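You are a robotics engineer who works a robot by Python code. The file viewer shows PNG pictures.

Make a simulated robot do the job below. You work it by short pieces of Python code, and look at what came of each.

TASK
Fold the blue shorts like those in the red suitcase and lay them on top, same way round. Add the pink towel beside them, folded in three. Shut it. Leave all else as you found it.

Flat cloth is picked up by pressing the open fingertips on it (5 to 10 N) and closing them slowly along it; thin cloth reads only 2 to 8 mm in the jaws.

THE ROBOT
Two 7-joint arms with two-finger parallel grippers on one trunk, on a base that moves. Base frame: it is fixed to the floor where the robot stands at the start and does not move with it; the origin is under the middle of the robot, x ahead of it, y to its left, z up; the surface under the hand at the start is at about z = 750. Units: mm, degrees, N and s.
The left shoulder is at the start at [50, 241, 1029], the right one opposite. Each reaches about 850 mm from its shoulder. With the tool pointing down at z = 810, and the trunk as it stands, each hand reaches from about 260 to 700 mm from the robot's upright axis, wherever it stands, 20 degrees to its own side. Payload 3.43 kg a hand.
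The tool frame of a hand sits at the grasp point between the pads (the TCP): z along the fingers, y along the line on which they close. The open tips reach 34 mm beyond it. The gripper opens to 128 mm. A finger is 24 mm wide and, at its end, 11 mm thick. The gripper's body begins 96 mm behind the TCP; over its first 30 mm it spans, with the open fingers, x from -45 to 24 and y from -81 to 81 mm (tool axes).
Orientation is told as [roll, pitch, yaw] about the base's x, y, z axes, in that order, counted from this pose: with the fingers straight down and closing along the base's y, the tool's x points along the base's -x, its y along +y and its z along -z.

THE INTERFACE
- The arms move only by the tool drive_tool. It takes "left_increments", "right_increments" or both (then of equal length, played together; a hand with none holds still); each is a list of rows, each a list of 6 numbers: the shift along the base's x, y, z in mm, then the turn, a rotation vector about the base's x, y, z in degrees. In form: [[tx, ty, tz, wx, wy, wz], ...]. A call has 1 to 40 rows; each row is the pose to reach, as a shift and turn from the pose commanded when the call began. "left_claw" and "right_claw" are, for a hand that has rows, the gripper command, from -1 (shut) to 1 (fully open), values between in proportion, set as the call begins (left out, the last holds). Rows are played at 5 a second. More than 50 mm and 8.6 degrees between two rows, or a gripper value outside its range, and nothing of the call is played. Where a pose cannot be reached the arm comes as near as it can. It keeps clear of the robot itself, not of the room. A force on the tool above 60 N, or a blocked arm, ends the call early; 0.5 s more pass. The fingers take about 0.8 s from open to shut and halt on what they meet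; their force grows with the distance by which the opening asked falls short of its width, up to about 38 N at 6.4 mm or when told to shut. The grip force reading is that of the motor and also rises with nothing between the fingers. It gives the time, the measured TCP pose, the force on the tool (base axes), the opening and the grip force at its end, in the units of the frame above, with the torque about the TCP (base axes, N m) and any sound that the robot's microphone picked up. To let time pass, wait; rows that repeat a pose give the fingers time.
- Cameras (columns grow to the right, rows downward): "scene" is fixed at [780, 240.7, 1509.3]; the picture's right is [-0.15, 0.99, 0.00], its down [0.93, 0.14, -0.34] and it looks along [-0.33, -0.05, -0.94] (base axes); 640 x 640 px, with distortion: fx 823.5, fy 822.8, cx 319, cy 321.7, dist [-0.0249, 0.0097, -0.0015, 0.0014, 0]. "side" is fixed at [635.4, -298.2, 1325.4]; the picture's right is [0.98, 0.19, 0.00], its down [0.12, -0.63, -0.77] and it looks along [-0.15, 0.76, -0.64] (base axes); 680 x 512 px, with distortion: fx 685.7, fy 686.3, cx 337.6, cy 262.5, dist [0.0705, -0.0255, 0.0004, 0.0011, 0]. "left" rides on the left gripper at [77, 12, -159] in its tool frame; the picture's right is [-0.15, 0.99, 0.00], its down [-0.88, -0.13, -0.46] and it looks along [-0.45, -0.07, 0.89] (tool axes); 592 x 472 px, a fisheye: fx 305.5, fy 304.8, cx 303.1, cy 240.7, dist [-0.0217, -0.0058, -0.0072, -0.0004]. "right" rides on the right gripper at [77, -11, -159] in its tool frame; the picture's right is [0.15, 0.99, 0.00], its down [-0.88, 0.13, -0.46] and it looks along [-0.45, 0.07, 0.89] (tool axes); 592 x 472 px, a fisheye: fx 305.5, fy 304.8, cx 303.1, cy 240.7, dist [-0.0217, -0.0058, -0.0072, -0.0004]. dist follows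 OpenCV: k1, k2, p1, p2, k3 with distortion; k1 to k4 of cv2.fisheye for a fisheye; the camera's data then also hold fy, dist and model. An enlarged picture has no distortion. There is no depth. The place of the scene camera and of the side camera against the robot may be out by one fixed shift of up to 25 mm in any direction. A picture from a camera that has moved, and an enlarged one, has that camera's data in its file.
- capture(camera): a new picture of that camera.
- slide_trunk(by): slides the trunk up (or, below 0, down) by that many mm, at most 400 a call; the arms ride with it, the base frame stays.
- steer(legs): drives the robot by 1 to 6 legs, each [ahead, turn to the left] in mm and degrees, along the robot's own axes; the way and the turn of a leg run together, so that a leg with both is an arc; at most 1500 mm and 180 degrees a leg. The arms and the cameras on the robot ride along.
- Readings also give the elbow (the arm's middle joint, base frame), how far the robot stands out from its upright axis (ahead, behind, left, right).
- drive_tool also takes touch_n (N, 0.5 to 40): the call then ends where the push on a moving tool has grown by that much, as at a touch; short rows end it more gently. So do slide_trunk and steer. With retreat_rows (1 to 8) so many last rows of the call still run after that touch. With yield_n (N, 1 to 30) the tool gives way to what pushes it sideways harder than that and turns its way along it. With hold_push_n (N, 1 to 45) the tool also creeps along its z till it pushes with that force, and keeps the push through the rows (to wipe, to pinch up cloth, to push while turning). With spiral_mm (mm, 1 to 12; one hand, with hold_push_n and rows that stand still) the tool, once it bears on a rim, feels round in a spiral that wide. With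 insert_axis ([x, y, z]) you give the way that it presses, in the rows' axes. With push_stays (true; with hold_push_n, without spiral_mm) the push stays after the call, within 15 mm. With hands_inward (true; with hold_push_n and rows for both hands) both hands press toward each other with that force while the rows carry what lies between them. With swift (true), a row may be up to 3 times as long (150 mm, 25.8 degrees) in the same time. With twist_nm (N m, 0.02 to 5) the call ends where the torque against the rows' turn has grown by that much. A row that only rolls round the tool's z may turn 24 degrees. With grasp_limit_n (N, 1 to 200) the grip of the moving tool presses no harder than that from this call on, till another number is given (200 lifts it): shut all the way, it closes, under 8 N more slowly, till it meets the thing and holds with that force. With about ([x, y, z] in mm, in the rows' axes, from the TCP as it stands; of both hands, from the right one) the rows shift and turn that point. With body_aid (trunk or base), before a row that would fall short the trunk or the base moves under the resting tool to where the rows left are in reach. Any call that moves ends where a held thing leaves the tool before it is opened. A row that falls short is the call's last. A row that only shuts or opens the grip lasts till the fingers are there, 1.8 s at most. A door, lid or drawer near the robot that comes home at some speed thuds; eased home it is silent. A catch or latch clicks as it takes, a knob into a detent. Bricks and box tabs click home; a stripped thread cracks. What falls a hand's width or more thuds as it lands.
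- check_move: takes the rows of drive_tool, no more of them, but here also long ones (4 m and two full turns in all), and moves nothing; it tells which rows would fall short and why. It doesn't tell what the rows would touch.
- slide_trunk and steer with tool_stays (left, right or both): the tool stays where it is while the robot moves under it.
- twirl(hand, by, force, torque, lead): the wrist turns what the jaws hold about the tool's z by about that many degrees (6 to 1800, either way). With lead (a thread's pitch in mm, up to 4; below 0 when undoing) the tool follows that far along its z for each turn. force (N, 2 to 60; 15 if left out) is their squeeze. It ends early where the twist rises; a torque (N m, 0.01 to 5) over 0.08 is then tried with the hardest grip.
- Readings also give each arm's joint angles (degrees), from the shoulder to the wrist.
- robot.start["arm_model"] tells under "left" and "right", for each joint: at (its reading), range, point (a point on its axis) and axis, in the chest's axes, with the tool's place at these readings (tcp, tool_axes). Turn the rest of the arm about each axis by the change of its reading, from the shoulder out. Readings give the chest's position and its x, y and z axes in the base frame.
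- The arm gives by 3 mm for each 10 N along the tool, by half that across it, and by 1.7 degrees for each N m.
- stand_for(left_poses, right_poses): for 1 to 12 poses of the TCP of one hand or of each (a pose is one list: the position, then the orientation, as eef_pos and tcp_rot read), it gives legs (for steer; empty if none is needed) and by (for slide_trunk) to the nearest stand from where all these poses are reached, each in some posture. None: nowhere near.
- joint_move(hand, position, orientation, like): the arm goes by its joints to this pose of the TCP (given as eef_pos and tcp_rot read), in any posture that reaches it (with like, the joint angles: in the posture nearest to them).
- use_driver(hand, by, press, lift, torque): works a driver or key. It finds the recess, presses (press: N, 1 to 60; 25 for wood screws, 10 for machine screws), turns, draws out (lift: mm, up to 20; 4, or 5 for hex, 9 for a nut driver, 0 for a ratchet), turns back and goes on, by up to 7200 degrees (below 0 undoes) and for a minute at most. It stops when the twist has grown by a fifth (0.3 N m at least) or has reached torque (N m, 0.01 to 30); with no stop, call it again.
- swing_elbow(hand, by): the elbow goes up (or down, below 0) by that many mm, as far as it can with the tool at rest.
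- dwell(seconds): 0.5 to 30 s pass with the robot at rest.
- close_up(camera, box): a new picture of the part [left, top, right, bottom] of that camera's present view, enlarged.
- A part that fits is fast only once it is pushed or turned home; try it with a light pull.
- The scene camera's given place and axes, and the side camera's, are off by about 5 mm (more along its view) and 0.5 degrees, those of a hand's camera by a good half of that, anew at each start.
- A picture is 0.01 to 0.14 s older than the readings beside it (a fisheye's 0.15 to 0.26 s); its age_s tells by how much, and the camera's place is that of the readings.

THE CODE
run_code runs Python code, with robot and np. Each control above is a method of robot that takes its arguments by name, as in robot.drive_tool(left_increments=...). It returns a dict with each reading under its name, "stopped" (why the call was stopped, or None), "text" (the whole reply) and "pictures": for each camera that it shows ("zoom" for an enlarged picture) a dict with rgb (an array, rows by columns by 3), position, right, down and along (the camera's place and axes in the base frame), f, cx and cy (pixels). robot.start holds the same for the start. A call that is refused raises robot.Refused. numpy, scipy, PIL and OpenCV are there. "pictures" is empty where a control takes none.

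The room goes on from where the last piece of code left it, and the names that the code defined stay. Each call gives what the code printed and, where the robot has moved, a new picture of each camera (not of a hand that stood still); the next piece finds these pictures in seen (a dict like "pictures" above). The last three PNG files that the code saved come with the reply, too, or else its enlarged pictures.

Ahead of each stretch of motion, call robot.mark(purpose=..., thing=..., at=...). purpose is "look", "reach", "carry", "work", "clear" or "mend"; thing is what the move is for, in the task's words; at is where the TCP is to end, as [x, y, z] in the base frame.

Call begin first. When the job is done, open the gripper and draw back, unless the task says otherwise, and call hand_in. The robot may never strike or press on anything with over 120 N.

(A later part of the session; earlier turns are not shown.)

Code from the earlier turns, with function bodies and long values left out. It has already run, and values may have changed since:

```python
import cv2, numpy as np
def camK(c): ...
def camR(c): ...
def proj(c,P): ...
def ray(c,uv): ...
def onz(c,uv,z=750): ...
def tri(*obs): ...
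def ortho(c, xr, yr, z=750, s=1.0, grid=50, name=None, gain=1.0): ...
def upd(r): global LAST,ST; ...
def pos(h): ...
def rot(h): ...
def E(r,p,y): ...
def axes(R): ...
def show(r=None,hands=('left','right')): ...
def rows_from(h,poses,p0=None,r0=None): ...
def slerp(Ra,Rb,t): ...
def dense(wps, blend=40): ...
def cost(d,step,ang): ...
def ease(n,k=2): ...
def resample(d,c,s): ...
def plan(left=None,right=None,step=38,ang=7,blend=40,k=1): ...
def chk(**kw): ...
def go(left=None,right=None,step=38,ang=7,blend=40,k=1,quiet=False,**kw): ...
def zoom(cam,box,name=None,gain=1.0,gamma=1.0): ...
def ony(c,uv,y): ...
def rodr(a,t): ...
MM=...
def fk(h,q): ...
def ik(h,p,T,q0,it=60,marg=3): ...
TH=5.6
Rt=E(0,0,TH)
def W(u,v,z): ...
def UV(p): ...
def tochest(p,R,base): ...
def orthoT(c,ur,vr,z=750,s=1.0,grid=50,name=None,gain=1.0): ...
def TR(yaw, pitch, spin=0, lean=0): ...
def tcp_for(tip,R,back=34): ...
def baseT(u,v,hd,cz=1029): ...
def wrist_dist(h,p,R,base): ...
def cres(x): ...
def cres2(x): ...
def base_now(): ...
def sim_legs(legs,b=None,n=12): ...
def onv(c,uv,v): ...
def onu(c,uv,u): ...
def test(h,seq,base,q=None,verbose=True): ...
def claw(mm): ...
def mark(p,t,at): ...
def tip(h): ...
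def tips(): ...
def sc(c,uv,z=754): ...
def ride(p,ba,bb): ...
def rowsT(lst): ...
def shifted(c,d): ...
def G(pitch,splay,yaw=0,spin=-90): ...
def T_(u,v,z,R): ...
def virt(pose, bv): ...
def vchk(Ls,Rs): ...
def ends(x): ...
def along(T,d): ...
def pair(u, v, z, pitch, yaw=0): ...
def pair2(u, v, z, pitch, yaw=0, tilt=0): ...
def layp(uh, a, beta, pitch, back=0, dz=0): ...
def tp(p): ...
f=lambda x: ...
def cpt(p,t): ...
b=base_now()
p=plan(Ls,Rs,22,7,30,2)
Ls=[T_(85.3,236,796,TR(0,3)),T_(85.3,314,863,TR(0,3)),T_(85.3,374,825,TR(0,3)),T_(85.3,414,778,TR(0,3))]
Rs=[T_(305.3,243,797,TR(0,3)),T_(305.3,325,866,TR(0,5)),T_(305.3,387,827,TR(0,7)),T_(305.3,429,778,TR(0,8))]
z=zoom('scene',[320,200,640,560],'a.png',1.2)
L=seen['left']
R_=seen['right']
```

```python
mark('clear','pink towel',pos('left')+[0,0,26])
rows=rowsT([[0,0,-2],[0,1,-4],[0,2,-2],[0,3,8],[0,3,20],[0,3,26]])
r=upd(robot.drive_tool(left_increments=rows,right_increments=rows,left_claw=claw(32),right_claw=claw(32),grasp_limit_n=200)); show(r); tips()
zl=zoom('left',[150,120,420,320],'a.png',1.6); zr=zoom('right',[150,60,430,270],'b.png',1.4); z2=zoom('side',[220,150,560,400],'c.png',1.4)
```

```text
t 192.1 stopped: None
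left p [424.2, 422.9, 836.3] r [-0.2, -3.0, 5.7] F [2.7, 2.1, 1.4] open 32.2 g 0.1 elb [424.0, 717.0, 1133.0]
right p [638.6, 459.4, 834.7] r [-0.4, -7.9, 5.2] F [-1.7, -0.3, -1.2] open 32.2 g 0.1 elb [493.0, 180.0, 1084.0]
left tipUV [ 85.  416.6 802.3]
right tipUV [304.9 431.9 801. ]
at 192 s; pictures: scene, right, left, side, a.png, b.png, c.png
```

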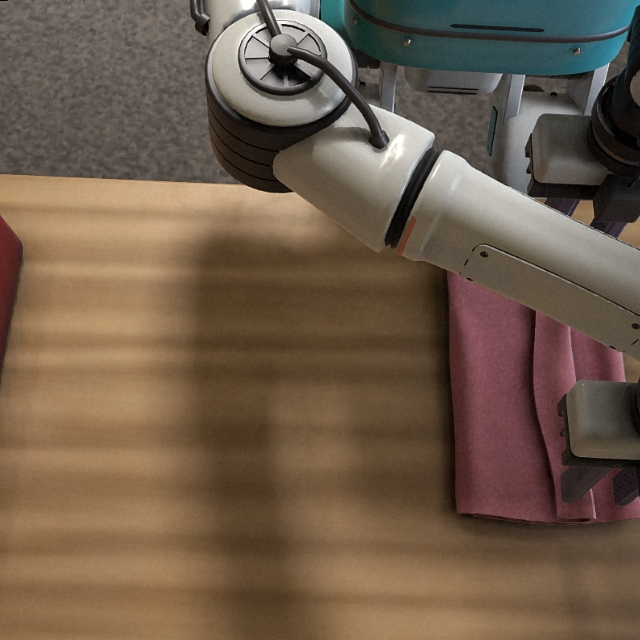

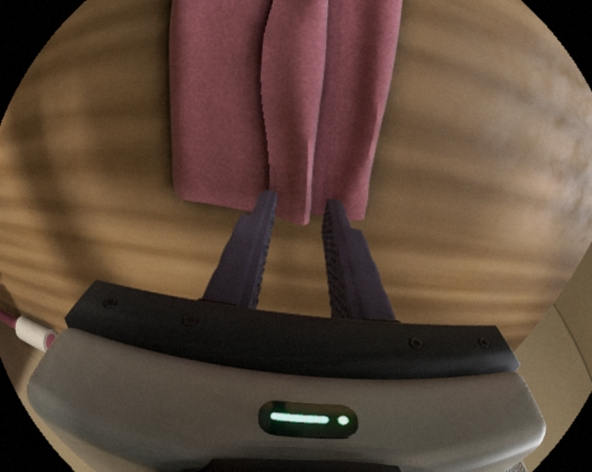

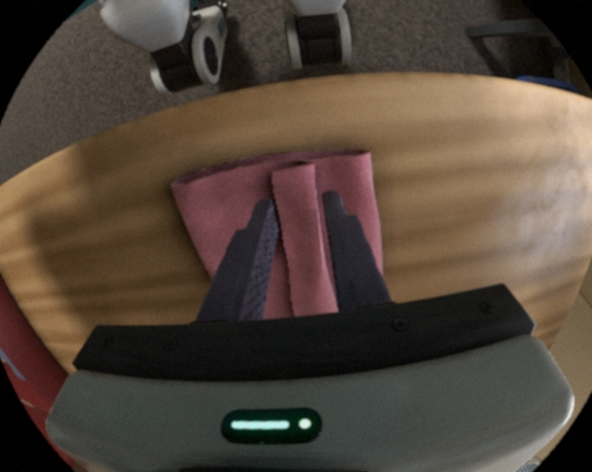

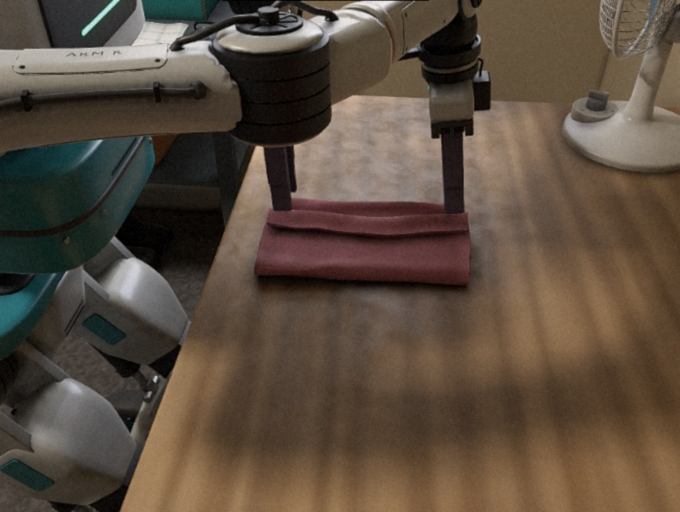

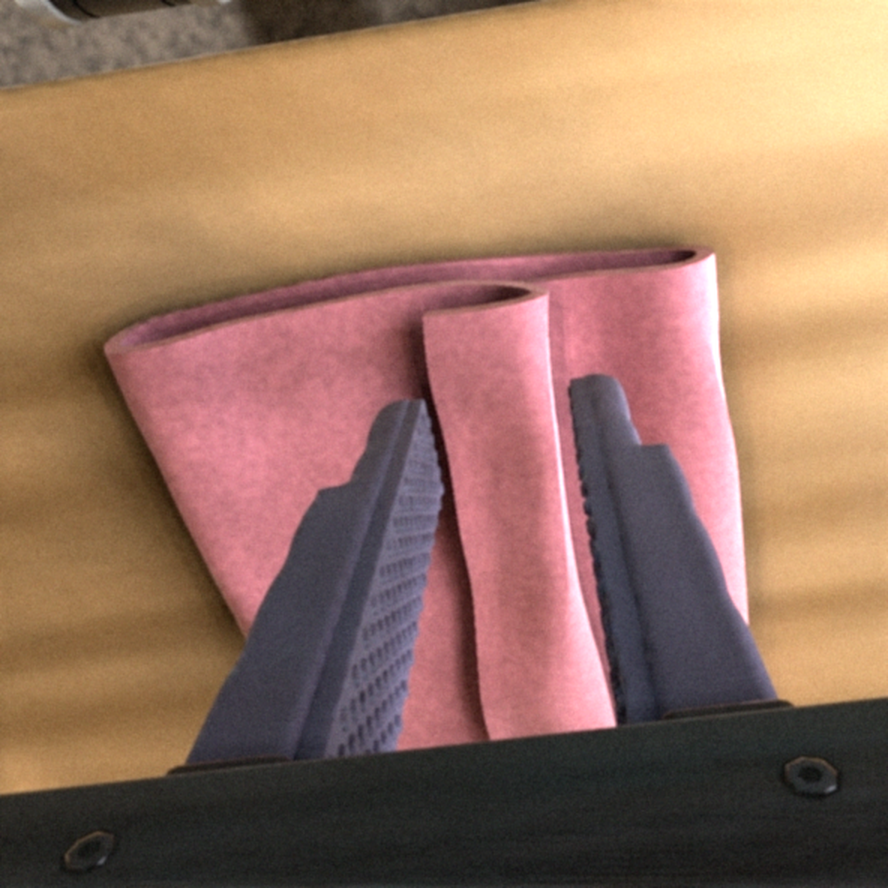

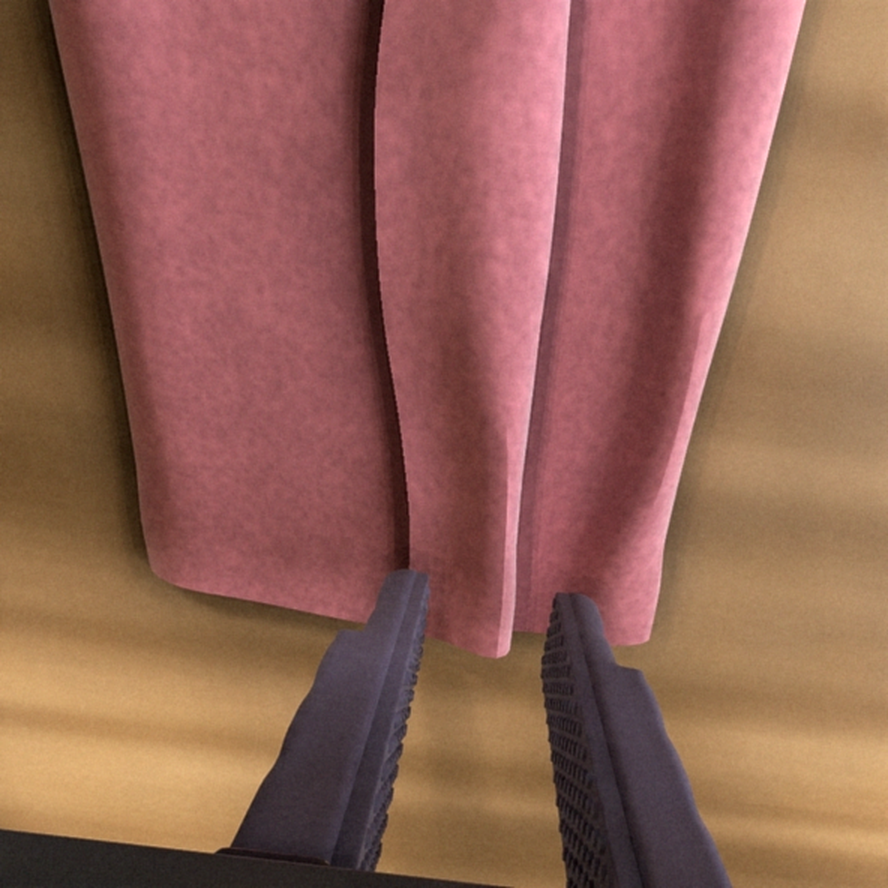

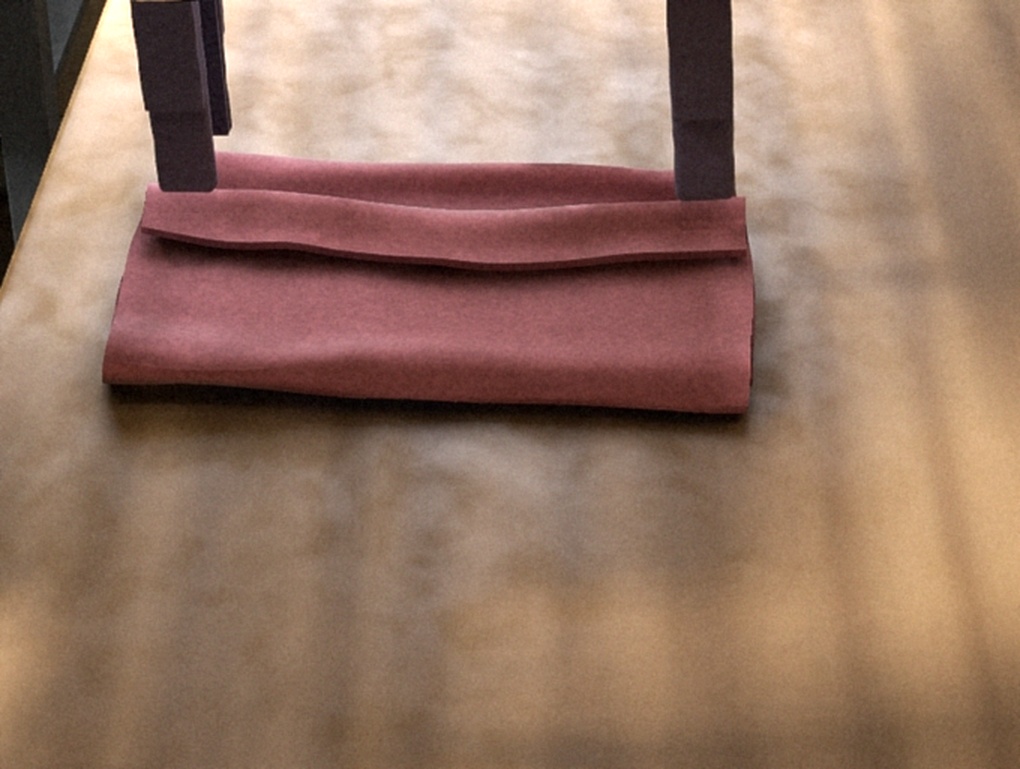

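```python
for n,p_ in (('edge near',(423,315)),('edge2',(450,490)),('edge3',(490,738)),('apex near',(548,295)),('apex3',(615,725))):
    print('L',n,[np.round(UV(onz(zl,np.array(p_)/1.5,zz)),1) for zz in (768,775)])
for n,p_ in (('edge',(409,565)),('edge',(400,420)),('edge',(377,200)),('edge',(383,5)),('apex',(512,650)),('apex',(555,230)),('apex',(570,5))):
    print('R',n,[np.round(UV(onz(zr,np.array(p_)/1.5,zz)),1) for zz in (768,775)])
```

```text
L edge near [array([[ 62.7, 396.4, 768. ]]), array([[ 60.7, 397.4, 775. ]])]
L edge2 [array([[114.7, 394.1, 768. ]]), array([[111.1, 395.2, 775. ]])]
L edge3 [array([[212.8, 390.3, 768. ]]), array([[206.1, 391.5, 775. ]])]
L apex near [array([[ 62.3, 429.3, 768. ]]), array([[ 60.3, 429.3, 775. ]])]
L apex3 [array([[213.2, 433.7, 768. ]]), array([[206.5, 433.5, 775. ]])]
R edge [array([[306.1, 405.1, 768. ]]), array([[302.7, 405.7, 775. ]])]
R edge [array([[263. , 399.5, 768. ]]), array([[261. , 400.2, 775. ]])]
R edge [array([[213.1, 390.6, 768. ]]), array([[212.7, 391.7, 775. ]])]
R edge [array([[178.3, 390.1, 768. ]]), array([[179.1, 391.2, 775. ]])]
R apex [array([[331.4, 441.1, 768. ]]), array([[327.2, 440.5, 775. ]])]
R apex [array([[213.1, 433.5, 768. ]]), array([[212.8, 433.1, 775. ]])]
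R apex [array([[173. , 429.2, 768. ]]), array([[174., 429., 775.]])]
at 192 s; pictures: none, as the robot has not moved
```

```python
Ls=[T_(96,386,800,TR(0,3)),T_(98,380,785,TR(0,3)),T_(98,380,763.5,TR(0,3))]
Rs=[T_(296,394,800,TR(0,5)),T_(294,387,785,TR(0,4)),T_(294,387,763.5,TR(0,4))]
chk(left=Ls,right=Rs,step=16,blend=12)
mark('reach','pink towel',Ls[-1][0])
go(left=Ls,right=Rs,step=14,blend=12,left_claw=claw(1),right_claw=claw(1)); tips()
zl=zoom('left',[150,120,420,320],'a.png',1.6); zr=zoom('right',[150,60,430,270],'b.png',1.4)
```

```text
every row is in reach
t 194.0 stopped: None
left p [441.0, 387.4, 797.9] r [0.0, -2.9, 5.3] F [3.6, -0.5, 0.9] open 0.0 g 28.2 elb [446.0, 676.0, 1112.0]
right p [634.9, 413.2, 797.1] r [0.4, -4.0, 6.1] F [-2.0, 1.3, 1.9] open 0.0 g 27.0 elb [504.0, 134.0, 1064.0]
left tipUV [ 98.2 379.8 763.9]
right tipUV [294.4 386.8 763.2]
at 194 s; pictures: scene, right, left, side, a.png, b.png
```

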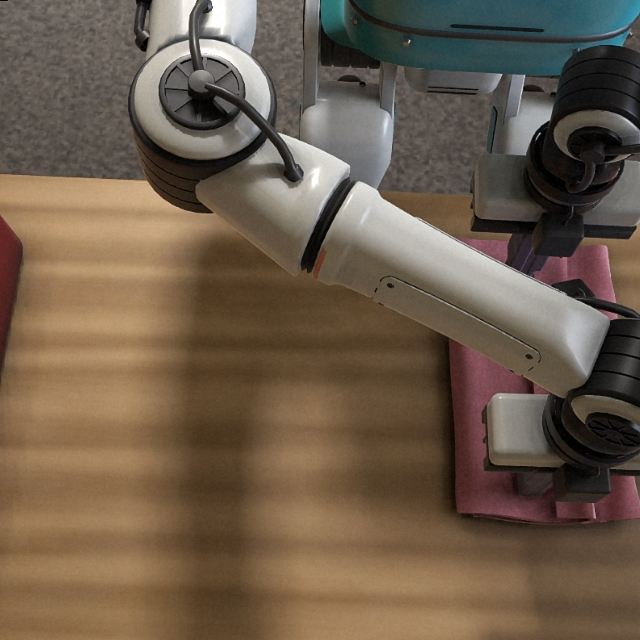

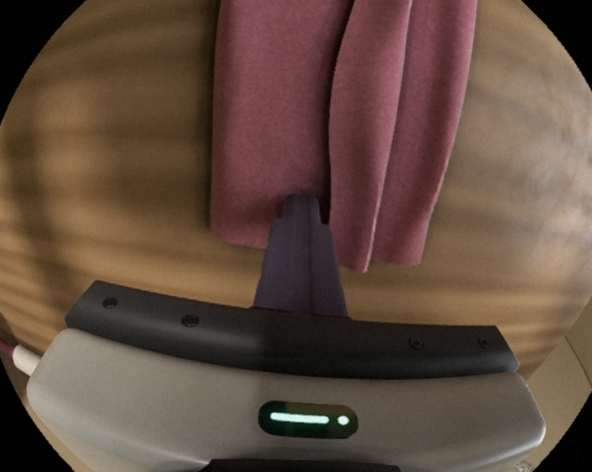

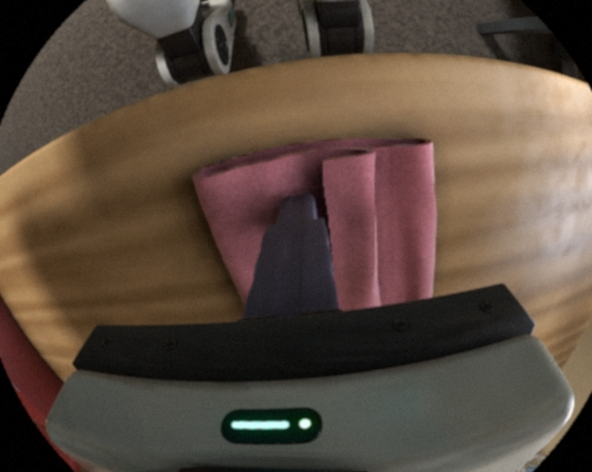

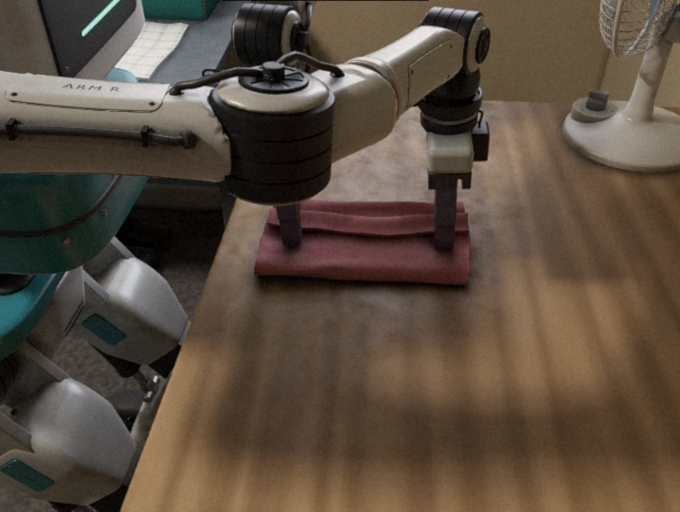

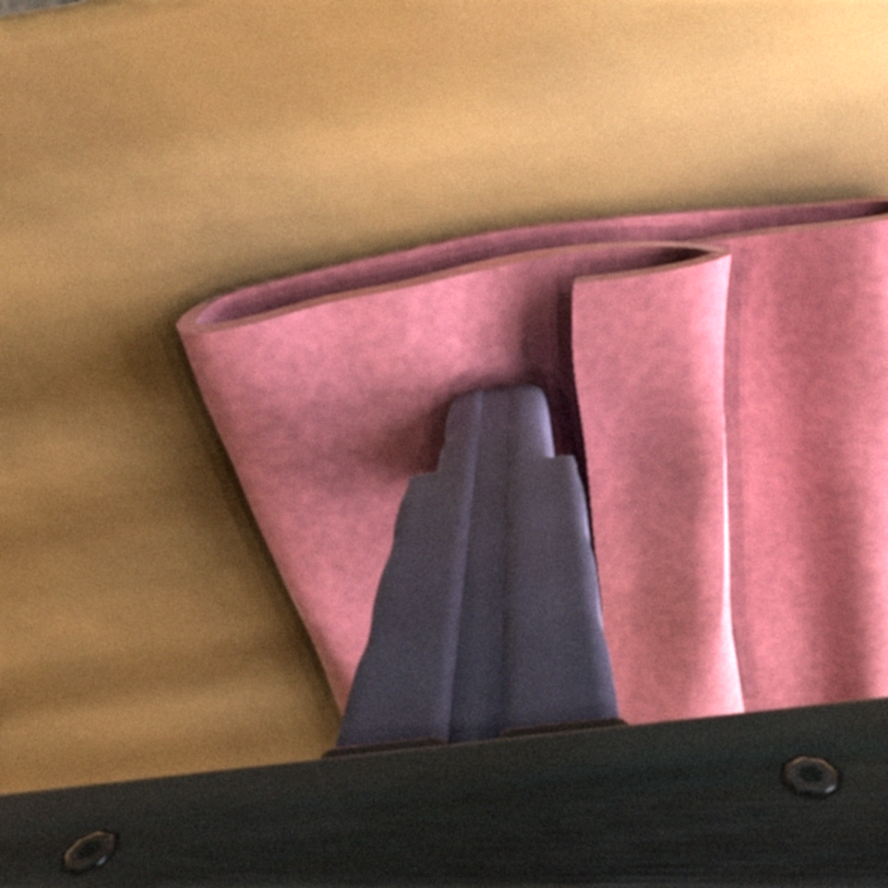

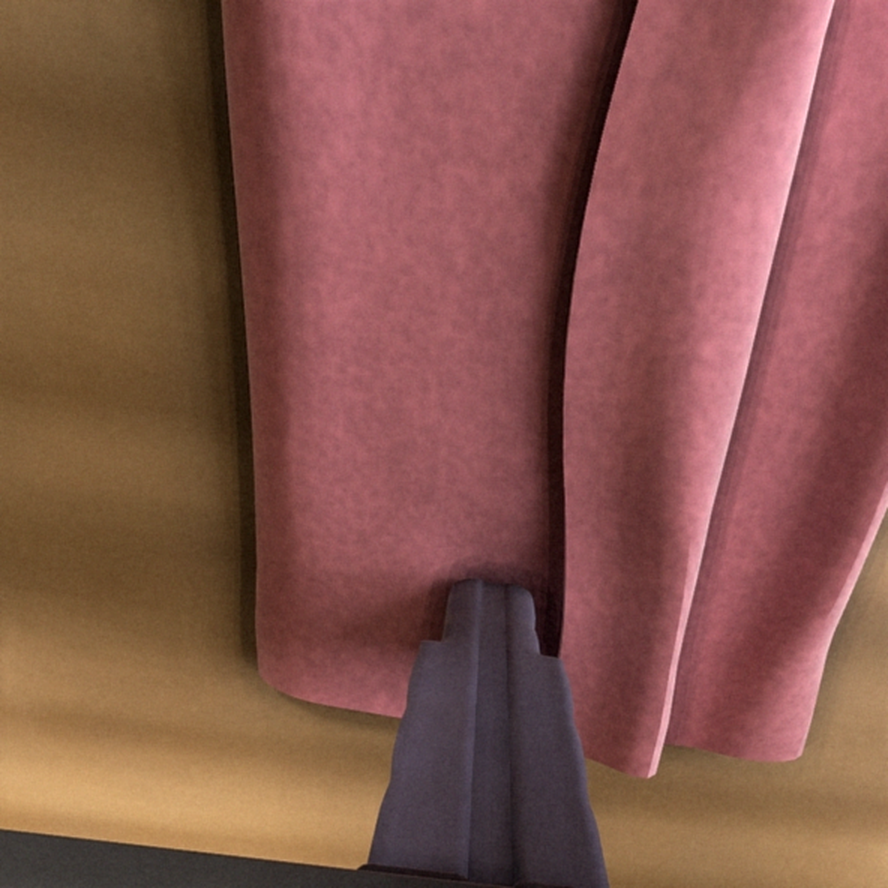

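```python
mark('work','pink towel',pos('left')+Rt.apply([0,44,0]))
rl=rowsT([[0,12,-1.2],[0,28,-1.2],[0,41,-1.2],[0,44,-1.2]])
rr=rowsT([[0,12,-.5],[0,28,-.5],[0,41,-.5],[0,44,-.5]])
r=upd(robot.drive_tool(left_increments=rl,right_increments=rr,left_claw=claw(88),right_claw=claw(88))); show(r); tips()
zl=zoom('left',[130,100,450,340],'a.png',1.6); zr=zoom('right',[130,20,450,290],'b.png',1.4); z2=zoom('side',[220,150,560,400],'c.png',1.4)
```

```text
t 195.2 stopped: None
left p [436.9, 431.2, 797.3] r [0.0, -3.0, 5.4] F [2.1, -1.1, 2.3] open 87.6 g 0.1 elb [425.0, 720.0, 1112.0]
right p [630.5, 456.6, 797.2] r [0.1, -3.8, 6.0] F [-1.2, -1.9, 2.6] open 87.3 g 0.0 elb [492.0, 182.0, 1061.0]
left tipUV [ 98.5 423.8 763.3]
right tipUV [294.1 430.2 763.3]
at 195 s; pictures: scene, right, left, side, a.png, b.png, c.png
```

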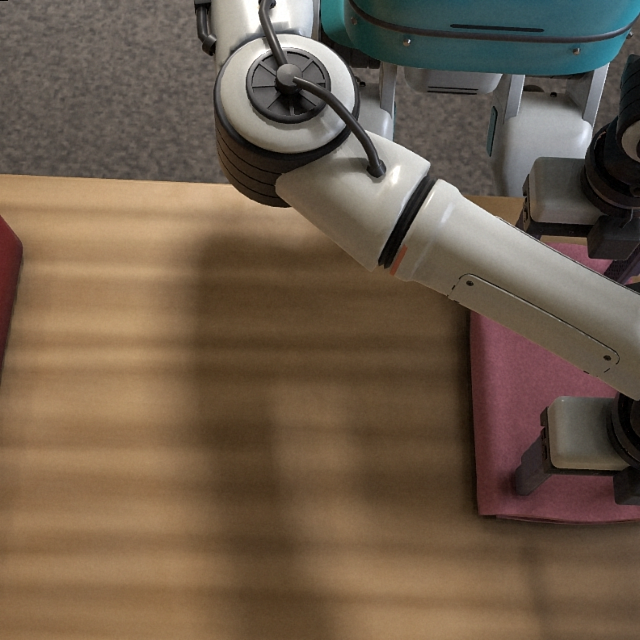

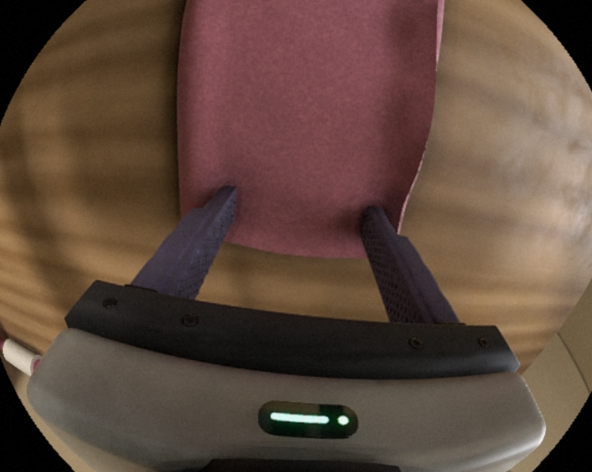

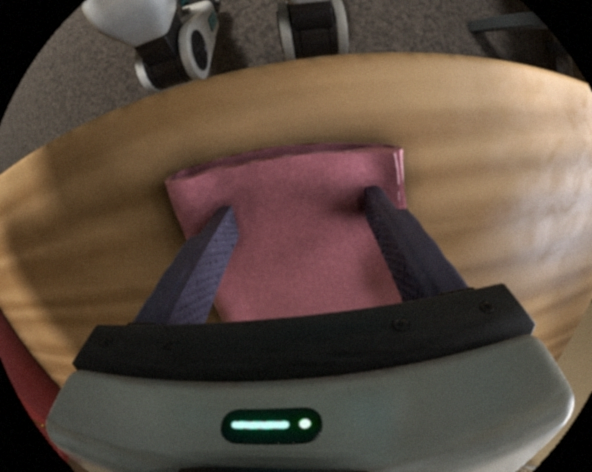

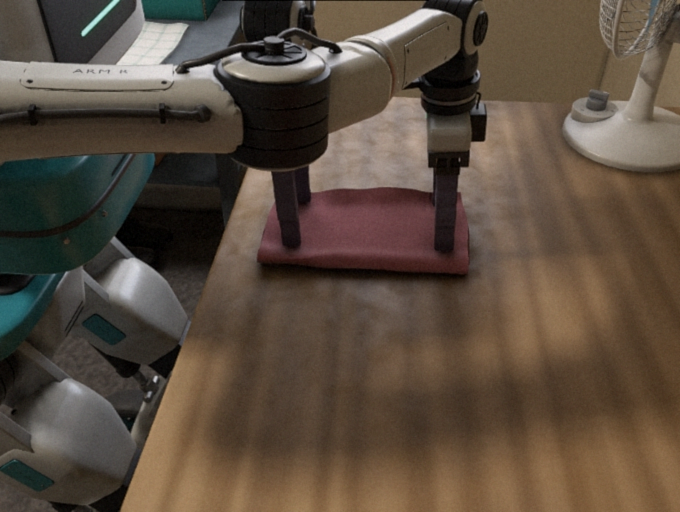

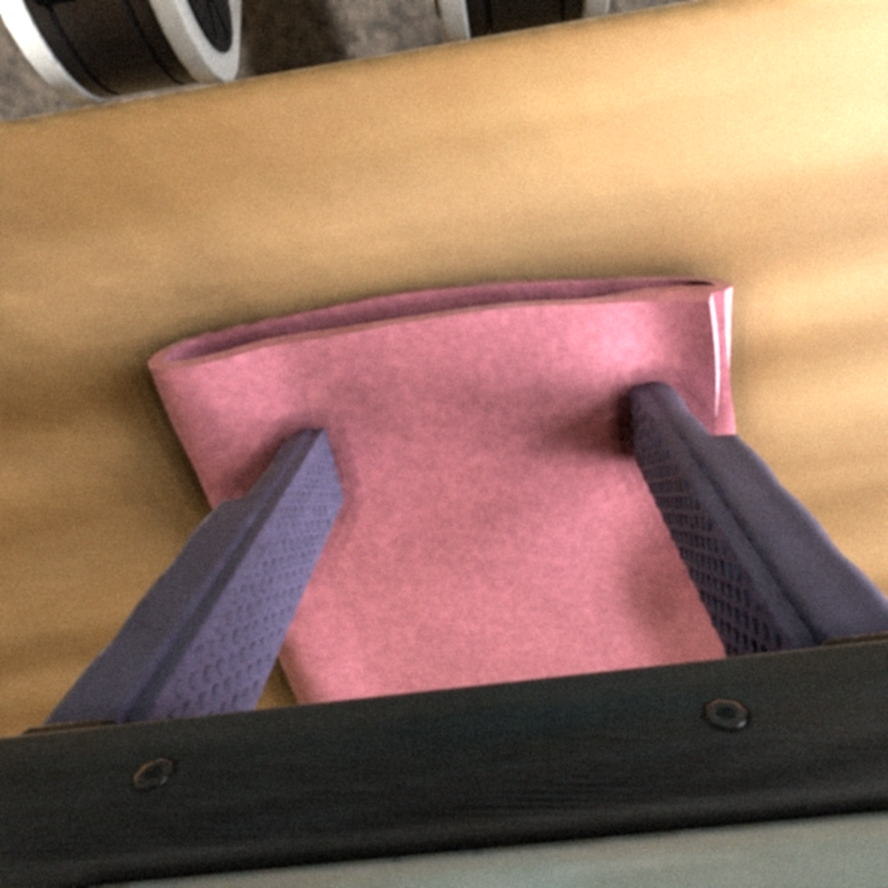

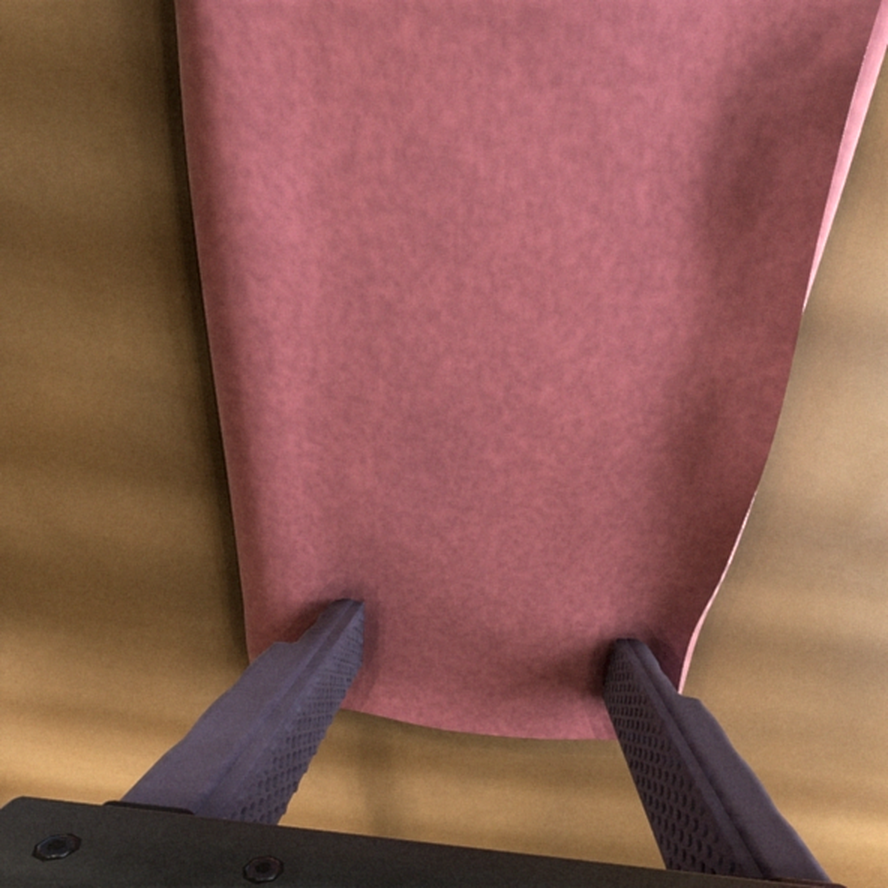

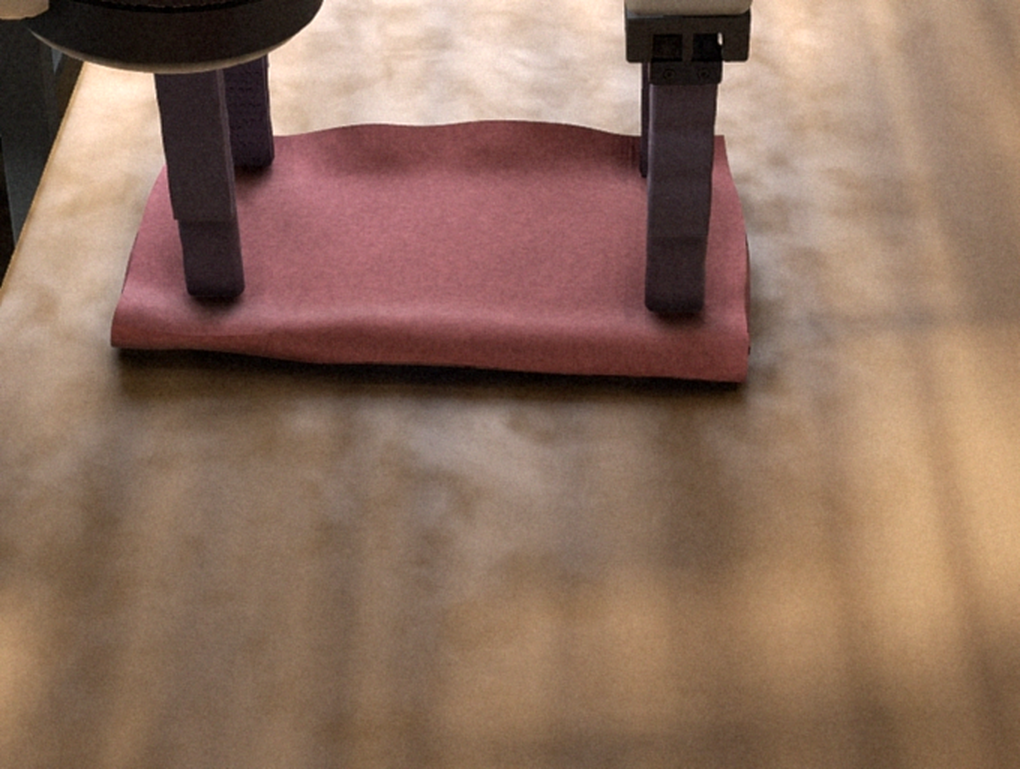

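```python
for n,p_,zz in (('near right',(150,362),760),('near left',(733,288),761),('near mid bottom',(480,285),753),('near mid top',(480,308),763)):
    print('L',n,np.round(UV(onz(zl,np.array(p_)/1.5,zz)),1))
for n,p_,zz in (('right mid',(180,20),760),('right far',(247,640),760),('far mid',(500,735),762),('left mid',(880,40),760),('left far',(700,640),764)):
    print('R',n,np.round(UV(onz(zr,np.array(p_)/1.5,zz)),1))
print(LAST['text'] if isinstance(LAST,dict) and 'text' in LAST else LAST)
print(b, base_now())
```

```text
L near right [[ 59.4 331.9 760. ]]
L near left [[ 63.5 495.6 761. ]]
L near mid bottom [[ 54.  427.9 753. ]]
L near mid top [[ 57.9 427.3 763. ]]
R right mid [[150.2 336.6 760. ]]
R right far [[304.3 341.7 760. ]]
R far mid [[329.4 438.7 762. ]]
R left mid [[129.3 494.2 760. ]]
R left far [[277.1 501.9 764. ]]
time_s: 195.2
left_eef_pos: [436.9, 431.2, 797.3]
left_tcp_rot: [0.0, -3.0, 5.4]
left_ft_force: [2.1, -1.1, 2.3]
left_torque: [-0.07, 0.41, 0.04]
left_opening: 87.6
left_finger_force: 0.1
left_joint angles: [97.9, 29.3, -107.8, 128.6, 83.7, -75.3, 100.1]
left_elbow: [425.0, 720.0, 1112.0]
right_eef_pos: [630.5, 456.6, 797.2]
right_tcp_rot: [0.1, -3.8, 6.0]
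right_ft_force: [-1.2, -1.9, 2.6]
right_torque: [0.22, -0.08, -0.04]
right_opening: 87.3
right_finger_force: 0.0
right_joint angles: [86.8, -10.4, -95.2, 54.2, -93.1, 82.7, -116.2]
right_elbow: [492.0, 182.0, 1061.0]
left joints allow a turn about the tool's z of: [270.0, -70.0]
right joints allow a turn about the tool's z of: [290.0, -50.0]
trunk travel left (down, up): [-252.0, 149.0]
robot x, y, heading: [131.7, 319.1, 4.5]
stands out: [550.0, 280.0, 440.0, 300.0]
chest position: [128.4, 318.3, 1079.8]
chest axes: [[0.9967, 0.0812, 0.0004], [-0.0812, 0.9967, 0.0002], [-0.0004, -0.0003, 1.0]]
(np.float64(128.6), np.float64(318.5), np.float64(4.6632455913022035), np.float64(1078.9)) (np.float64(128.4), np.float64(318.3), np.float64(4.657534992074005), np.float64(1079.8))
at 195 s; pictures: none, as the robot has not moved
```

```python
am=robot.start['arm_model']['left']
print([ (j['range']) for j in am['joints']] if 'joints' in am else am.keys())
seq=[T_(98,424,800,TR(0,3)),T_(40,424,850,G(15,0,0,-30)),T_(-40,420,850,G(40,0,0,-60)),T_(-80,414,790,G(65,0,0,-90)),T_(-60,414,760,G(72,0)),T_(-5,414,755,G(72,0)),T_(0,414,900,G(65,0)),T_(20,414,1100,G(55,0))]
for bs in ((-480,342,0),(-450,350,-20),(-430,360,-35)):
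    print(bs); test('left',seq[2:],baseT(*bs,1080))
```

```text
dict_keys(['at', 'range', 'point', 'axis', 'slides', 'tcp', 'tool_axes'])
(-480, 342, 0)
left [-62. 420. 876.] err 0.2 [ 114.   22. -116.  135.   56.  -79.   59.] elbow [-157.  683. 1190.] wristC [266.  78. -23.]
left [-111.  414.  804.] err 0.1 [  99.  -11. -141.  136.   30. -111.   72.] elbow [-129.  513. 1110.] wristC [ 155.   72. -176.]
left [-92. 414. 771.] err 15.2 [  89.   -5. -144.  127.   17. -112.   64.] elbow [-123.  543. 1059.] wristC [ 175.   70. -221.]
left [-37. 414. 766.] err 0.1 [  87.    1. -144.  120.    9. -107.   57.] elbow [-121.  576. 1049.] wristC [ 218.   72. -241.]
left [-31. 414. 914.] err 0.0 [ 112.   14. -123.  137.   32.  -97.   43.] elbow [-143.  640. 1184.] wristC [235.  72. -66.]
left [  -8.  414. 1120.] err 0.0 [137.  28. -99. 121.  77. -83.   5.] elbow [-234.  711. 1284.] wristC [279.  72. 175.]
(-450, 350, -20)
left [-62. 420. 876.] err 43.4 [ 116.   27. -117.  141.   72.  -94.   75.] elbow [ -34.  587. 1196.] wristC [247. 103. -17.]
left [-111.  414.  804.] err 18.8 [  98.  -20. -144.  141.   61. -112.  103.] elbow [ -91.  351. 1106.] wristC [ 115.   87. -174.]
left [-92. 414. 771.] err 42.4 [  97.  -20. -144.  136.   62. -112.  101.] elbow [ -91.  351. 1098.] wristC [ 125.   70. -189.]
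left [-37. 414. 766.] err 64.2 [ 102.  -20. -144.  132.   64. -107.   96.] elbow [ -93.  352. 1125.] wristC [ 159.   56. -189.]
left [-31. 414. 914.] err 44.4 [ 125.   -5. -134.  141.   67. -101.   78.] elbow [ -90.  434. 1246.] wristC [203.  74. -84.]
left [  -8.  414. 1120.] err 0.0 [ 160.   42. -113.  138.   91.  -89.   16.] elbow [-169.  708. 1307.] wristC [212. 145. 175.]
(-430, 360, -35)
left [-62. 420. 876.] err 81.1 [ 115.   21. -119.  141.   88. -101.   96.] elbow [  27.  451. 1196.] wristC [236.  90. -33.]
left [-111.  414.  804.] err 31.2 [  91.  -20. -143.  141.   79. -112.  120.] elbow [ -83.  268. 1070.] wristC [  92.   83. -178.]
left [-92. 414. 771.] err 45.0 [  91.  -20. -144.  139.   78. -112.  119.] elbow [ -82.  268. 1068.] wristC [  96.   81. -186.]
left [-37. 414. 766.] err 67.8 [  98.  -20. -144.  139.   79. -108.  115.] elbow [ -83.  268. 1102.] wristC [ 118.   80. -180.]
left [-31. 414. 914.] err 70.8 [ 116.  -10. -135.  141.   87. -109.   99.] elbow [ -63.  312. 1200.] wristC [ 173.   69. -117.]
left [  -8.  414. 1120.] err 17.6 [ 159.   50. -102.  141.  104. -111.   22.] elbow [ -56.  668. 1278.] wristC [174. 169. 195.]
at 195 s; pictures: none, as the robot has not moved
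```

```python
print(MM['left']['rg'])
seq=[T_(-20,420,850,G(35,0,0,-55)),T_(-70,414,790,G(62,0,0,-85)),T_(-60,414,762,G(70,0)),T_(-5,414,755,G(70,0)),T_(0,414,900,G(60,0)),T_(20,414,1100,G(50,0))]
for bs in ((-540,342,0),(-580,342,0),(-580,350,-10),(-540,320,8)):
    print(bs); test('left',seq,baseT(*bs,1080))
```

```text
[[ -66.  170.]
 [ -23.  147.]
 [-147.  147.]
 [   2.  144.]
 [-164.  164.]
 [-115.  115.]
 [-172.  172.]]
(-540, 342, 0)
left [-40. 420. 878.] err 0.1 [ 110.   26. -113.  117.   63.  -71.   43.] elbow [-217.  701. 1170.] wristC [365.  78.  -9.]
left [-100.  414.  806.] err 0.0 [ 100.    5. -136.  129.   22.  -97.   59.] elbow [-182.  598. 1118.] wristC [ 232.   72. -163.]
left [-92. 414. 774.] err 0.0 [  92.   -0. -144.  122.   13. -103.   59.] elbow [-180.  569. 1074.] wristC [ 226.   72. -226.]
left [-37. 414. 767.] err 0.1 [  93.    3. -144.  113.   11.  -93.   56.] elbow [-179.  586. 1081.] wristC [ 281.   72. -233.]
left [-29. 414. 917.] err 0.0 [ 121.   15. -128.  127.   38.  -77.   38.] elbow [-222.  648. 1224.] wristC [306.  72. -45.]
left [  -6.  414. 1122.] err 0.0 [ 144.   23. -114.  106.   87.  -67.   -6.] elbow [-309.  686. 1311.] wristC [353.  72. 194.]
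(-580, 342, 0)
left [-40. 420. 878.] err 0.0 [ 108.   25. -112.  108.   65.  -68.   36.] elbow [-252.  696. 1162.] wristC [405.  78.  -9.]
left [-100.  414.  806.] err 0.0 [ 100.   10. -135.  124.   20.  -90.   53.] elbow [-224.  622. 1117.] wristC [ 272.   72. -163.]
left [-92. 414. 774.] err 0.2 [  93.    4. -142.  116.   11.  -96.   55.] elbow [-219.  591. 1079.] wristC [ 266.   72. -226.]
left [-37. 414. 767.] err 0.1 [  94.    5. -143.  107.   11.  -85.   53.] elbow [-220.  596. 1083.] wristC [ 321.   72. -233.]
left [-29. 414. 917.] err 0.0 [ 120.   15. -130.  119.   38.  -70.   35.] elbow [-261.  648. 1222.] wristC [346.  72. -45.]
left [  -6.  414. 1122.] err 0.0 [ 142.   20. -119.   98.   88.  -62.  -11.] elbow [-340.  670. 1310.] wristC [393.  72. 194.]
(-580, 350, -10)
left [-40. 420. 878.] err 0.1 [ 111.   36. -115.  117.   62.  -72.   42.] elbow [-217.  703. 1163.] wristC [387. 139.  -9.]
left [-100.  414.  806.] err 0.0 [  99.   17. -137.  130.   20.  -98.   57.] elbow [-181.  605. 1111.] wristC [ 256.  110. -163.]
left [-92. 414. 774.] err 0.2 [  91.   11. -144.  122.   12. -104.   58.] elbow [-178.  573. 1071.] wristC [ 251.  109. -226.]
left [-37. 414. 767.] err 0.1 [  93.   14. -144.  114.   10.  -93.   55.] elbow [-178.  591. 1077.] wristC [ 305.  119. -233.]
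left [-29. 414. 917.] err 0.0 [ 120.   26. -132.  127.   37.  -78.   36.] elbow [-219.  656. 1213.] wristC [330. 123. -45.]
left [  -6.  414. 1122.] err 0.0 [ 144.   31. -119.  107.   84.  -71.   -7.] elbow [-299.  692. 1298.] wristC [376. 131. 194.]
(-540, 320, 8)
left [-40. 420. 878.] err 0.0 [ 108.   20. -111.  111.   64.  -67.   37.] elbow [-254.  694. 1166.] wristC [376.  48.  -9.]
left [-100.  414.  806.] err 0.0 [ 100.    5. -135.  127.   17.  -90.   53.] elbow [-220.  620. 1117.] wristC [ 242.   61. -163.]
left [-92. 414. 774.] err 0.2 [  93.   -1. -143.  119.    8.  -97.   55.] elbow [-214.  589. 1078.] wristC [ 237.   62. -226.]
left [-37. 414. 767.] err 0.1 [  94.   -1. -143.  110.    8.  -86.   53.] elbow [-215.  594. 1084.] wristC [ 292.   54. -233.]
left [-29. 414. 917.] err 0.0 [ 121.   10. -128.  122.   37.  -69.   36.] elbow [-262.  642. 1229.] wristC [316.  50. -45.]
left [  -6.  414. 1122.] err 0.1 [ 144.   17. -116.  101.   90.  -59.  -11.] elbow [-351.  662. 1320.] wristC [363.  44. 194.]
at 195 s; pictures: none, as the robot has not moved
```

```python
mark('work','pink towel',pos('left')+Rt.apply([-92,0,-2]))
rows=rowsT([[0,0,-1.2],[0,0,-2]])
r=upd(robot.drive_tool(left_increments=rows,right_increments=rows)); show(r)
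r=upd(robot.steer(legs=[[-92,0]])); show(r); tips(); print(UV([*base_now()[:2],0]),base_now()[2]-TH)
zl=zoom('left',[130,100,450,340],'a.png',1.6); z=zoom('scene',[380,120,640,480],'b.png',1.2); z2=zoom('side',[150,130,490,380],'c.png',1.4)
```

```text
t 196.0 stopped: None
left p [436.9, 431.1, 796.1] r [0.0, -3.0, 5.4] F [1.8, -1.0, 5.7] open 87.6 g 0.1 elb [425.0, 720.0, 1112.0]
right p [630.4, 457.0, 796.4] r [0.2, -3.8, 6.0] F [-0.8, -1.8, 3.2] open 87.3 g 0.1 elb [491.0, 183.0, 1061.0]
t 199.3 stopped: None
left p [346.8, 423.9, 795.9] r [0.1, -3.2, 5.3] F [4.1, 0.6, 5.1] open 87.9 g 0.1 elb [334.0, 712.0, 1112.0]
right p [540.3, 449.3, 796.2] r [0.3, -4.0, 5.9] F [-0.4, -0.1, 3.1] open 87.6 g 0.1 elb [400.0, 174.0, 1061.0]
left tipUV [  8.2 425.4 762. ]
right tipUV [203.8 431.9 762.3]
[-313.   343.3    0. ] -1.0228803600916825
at 199 s; pictures: scene, right, left, side, a.png, b.png, c.png
```

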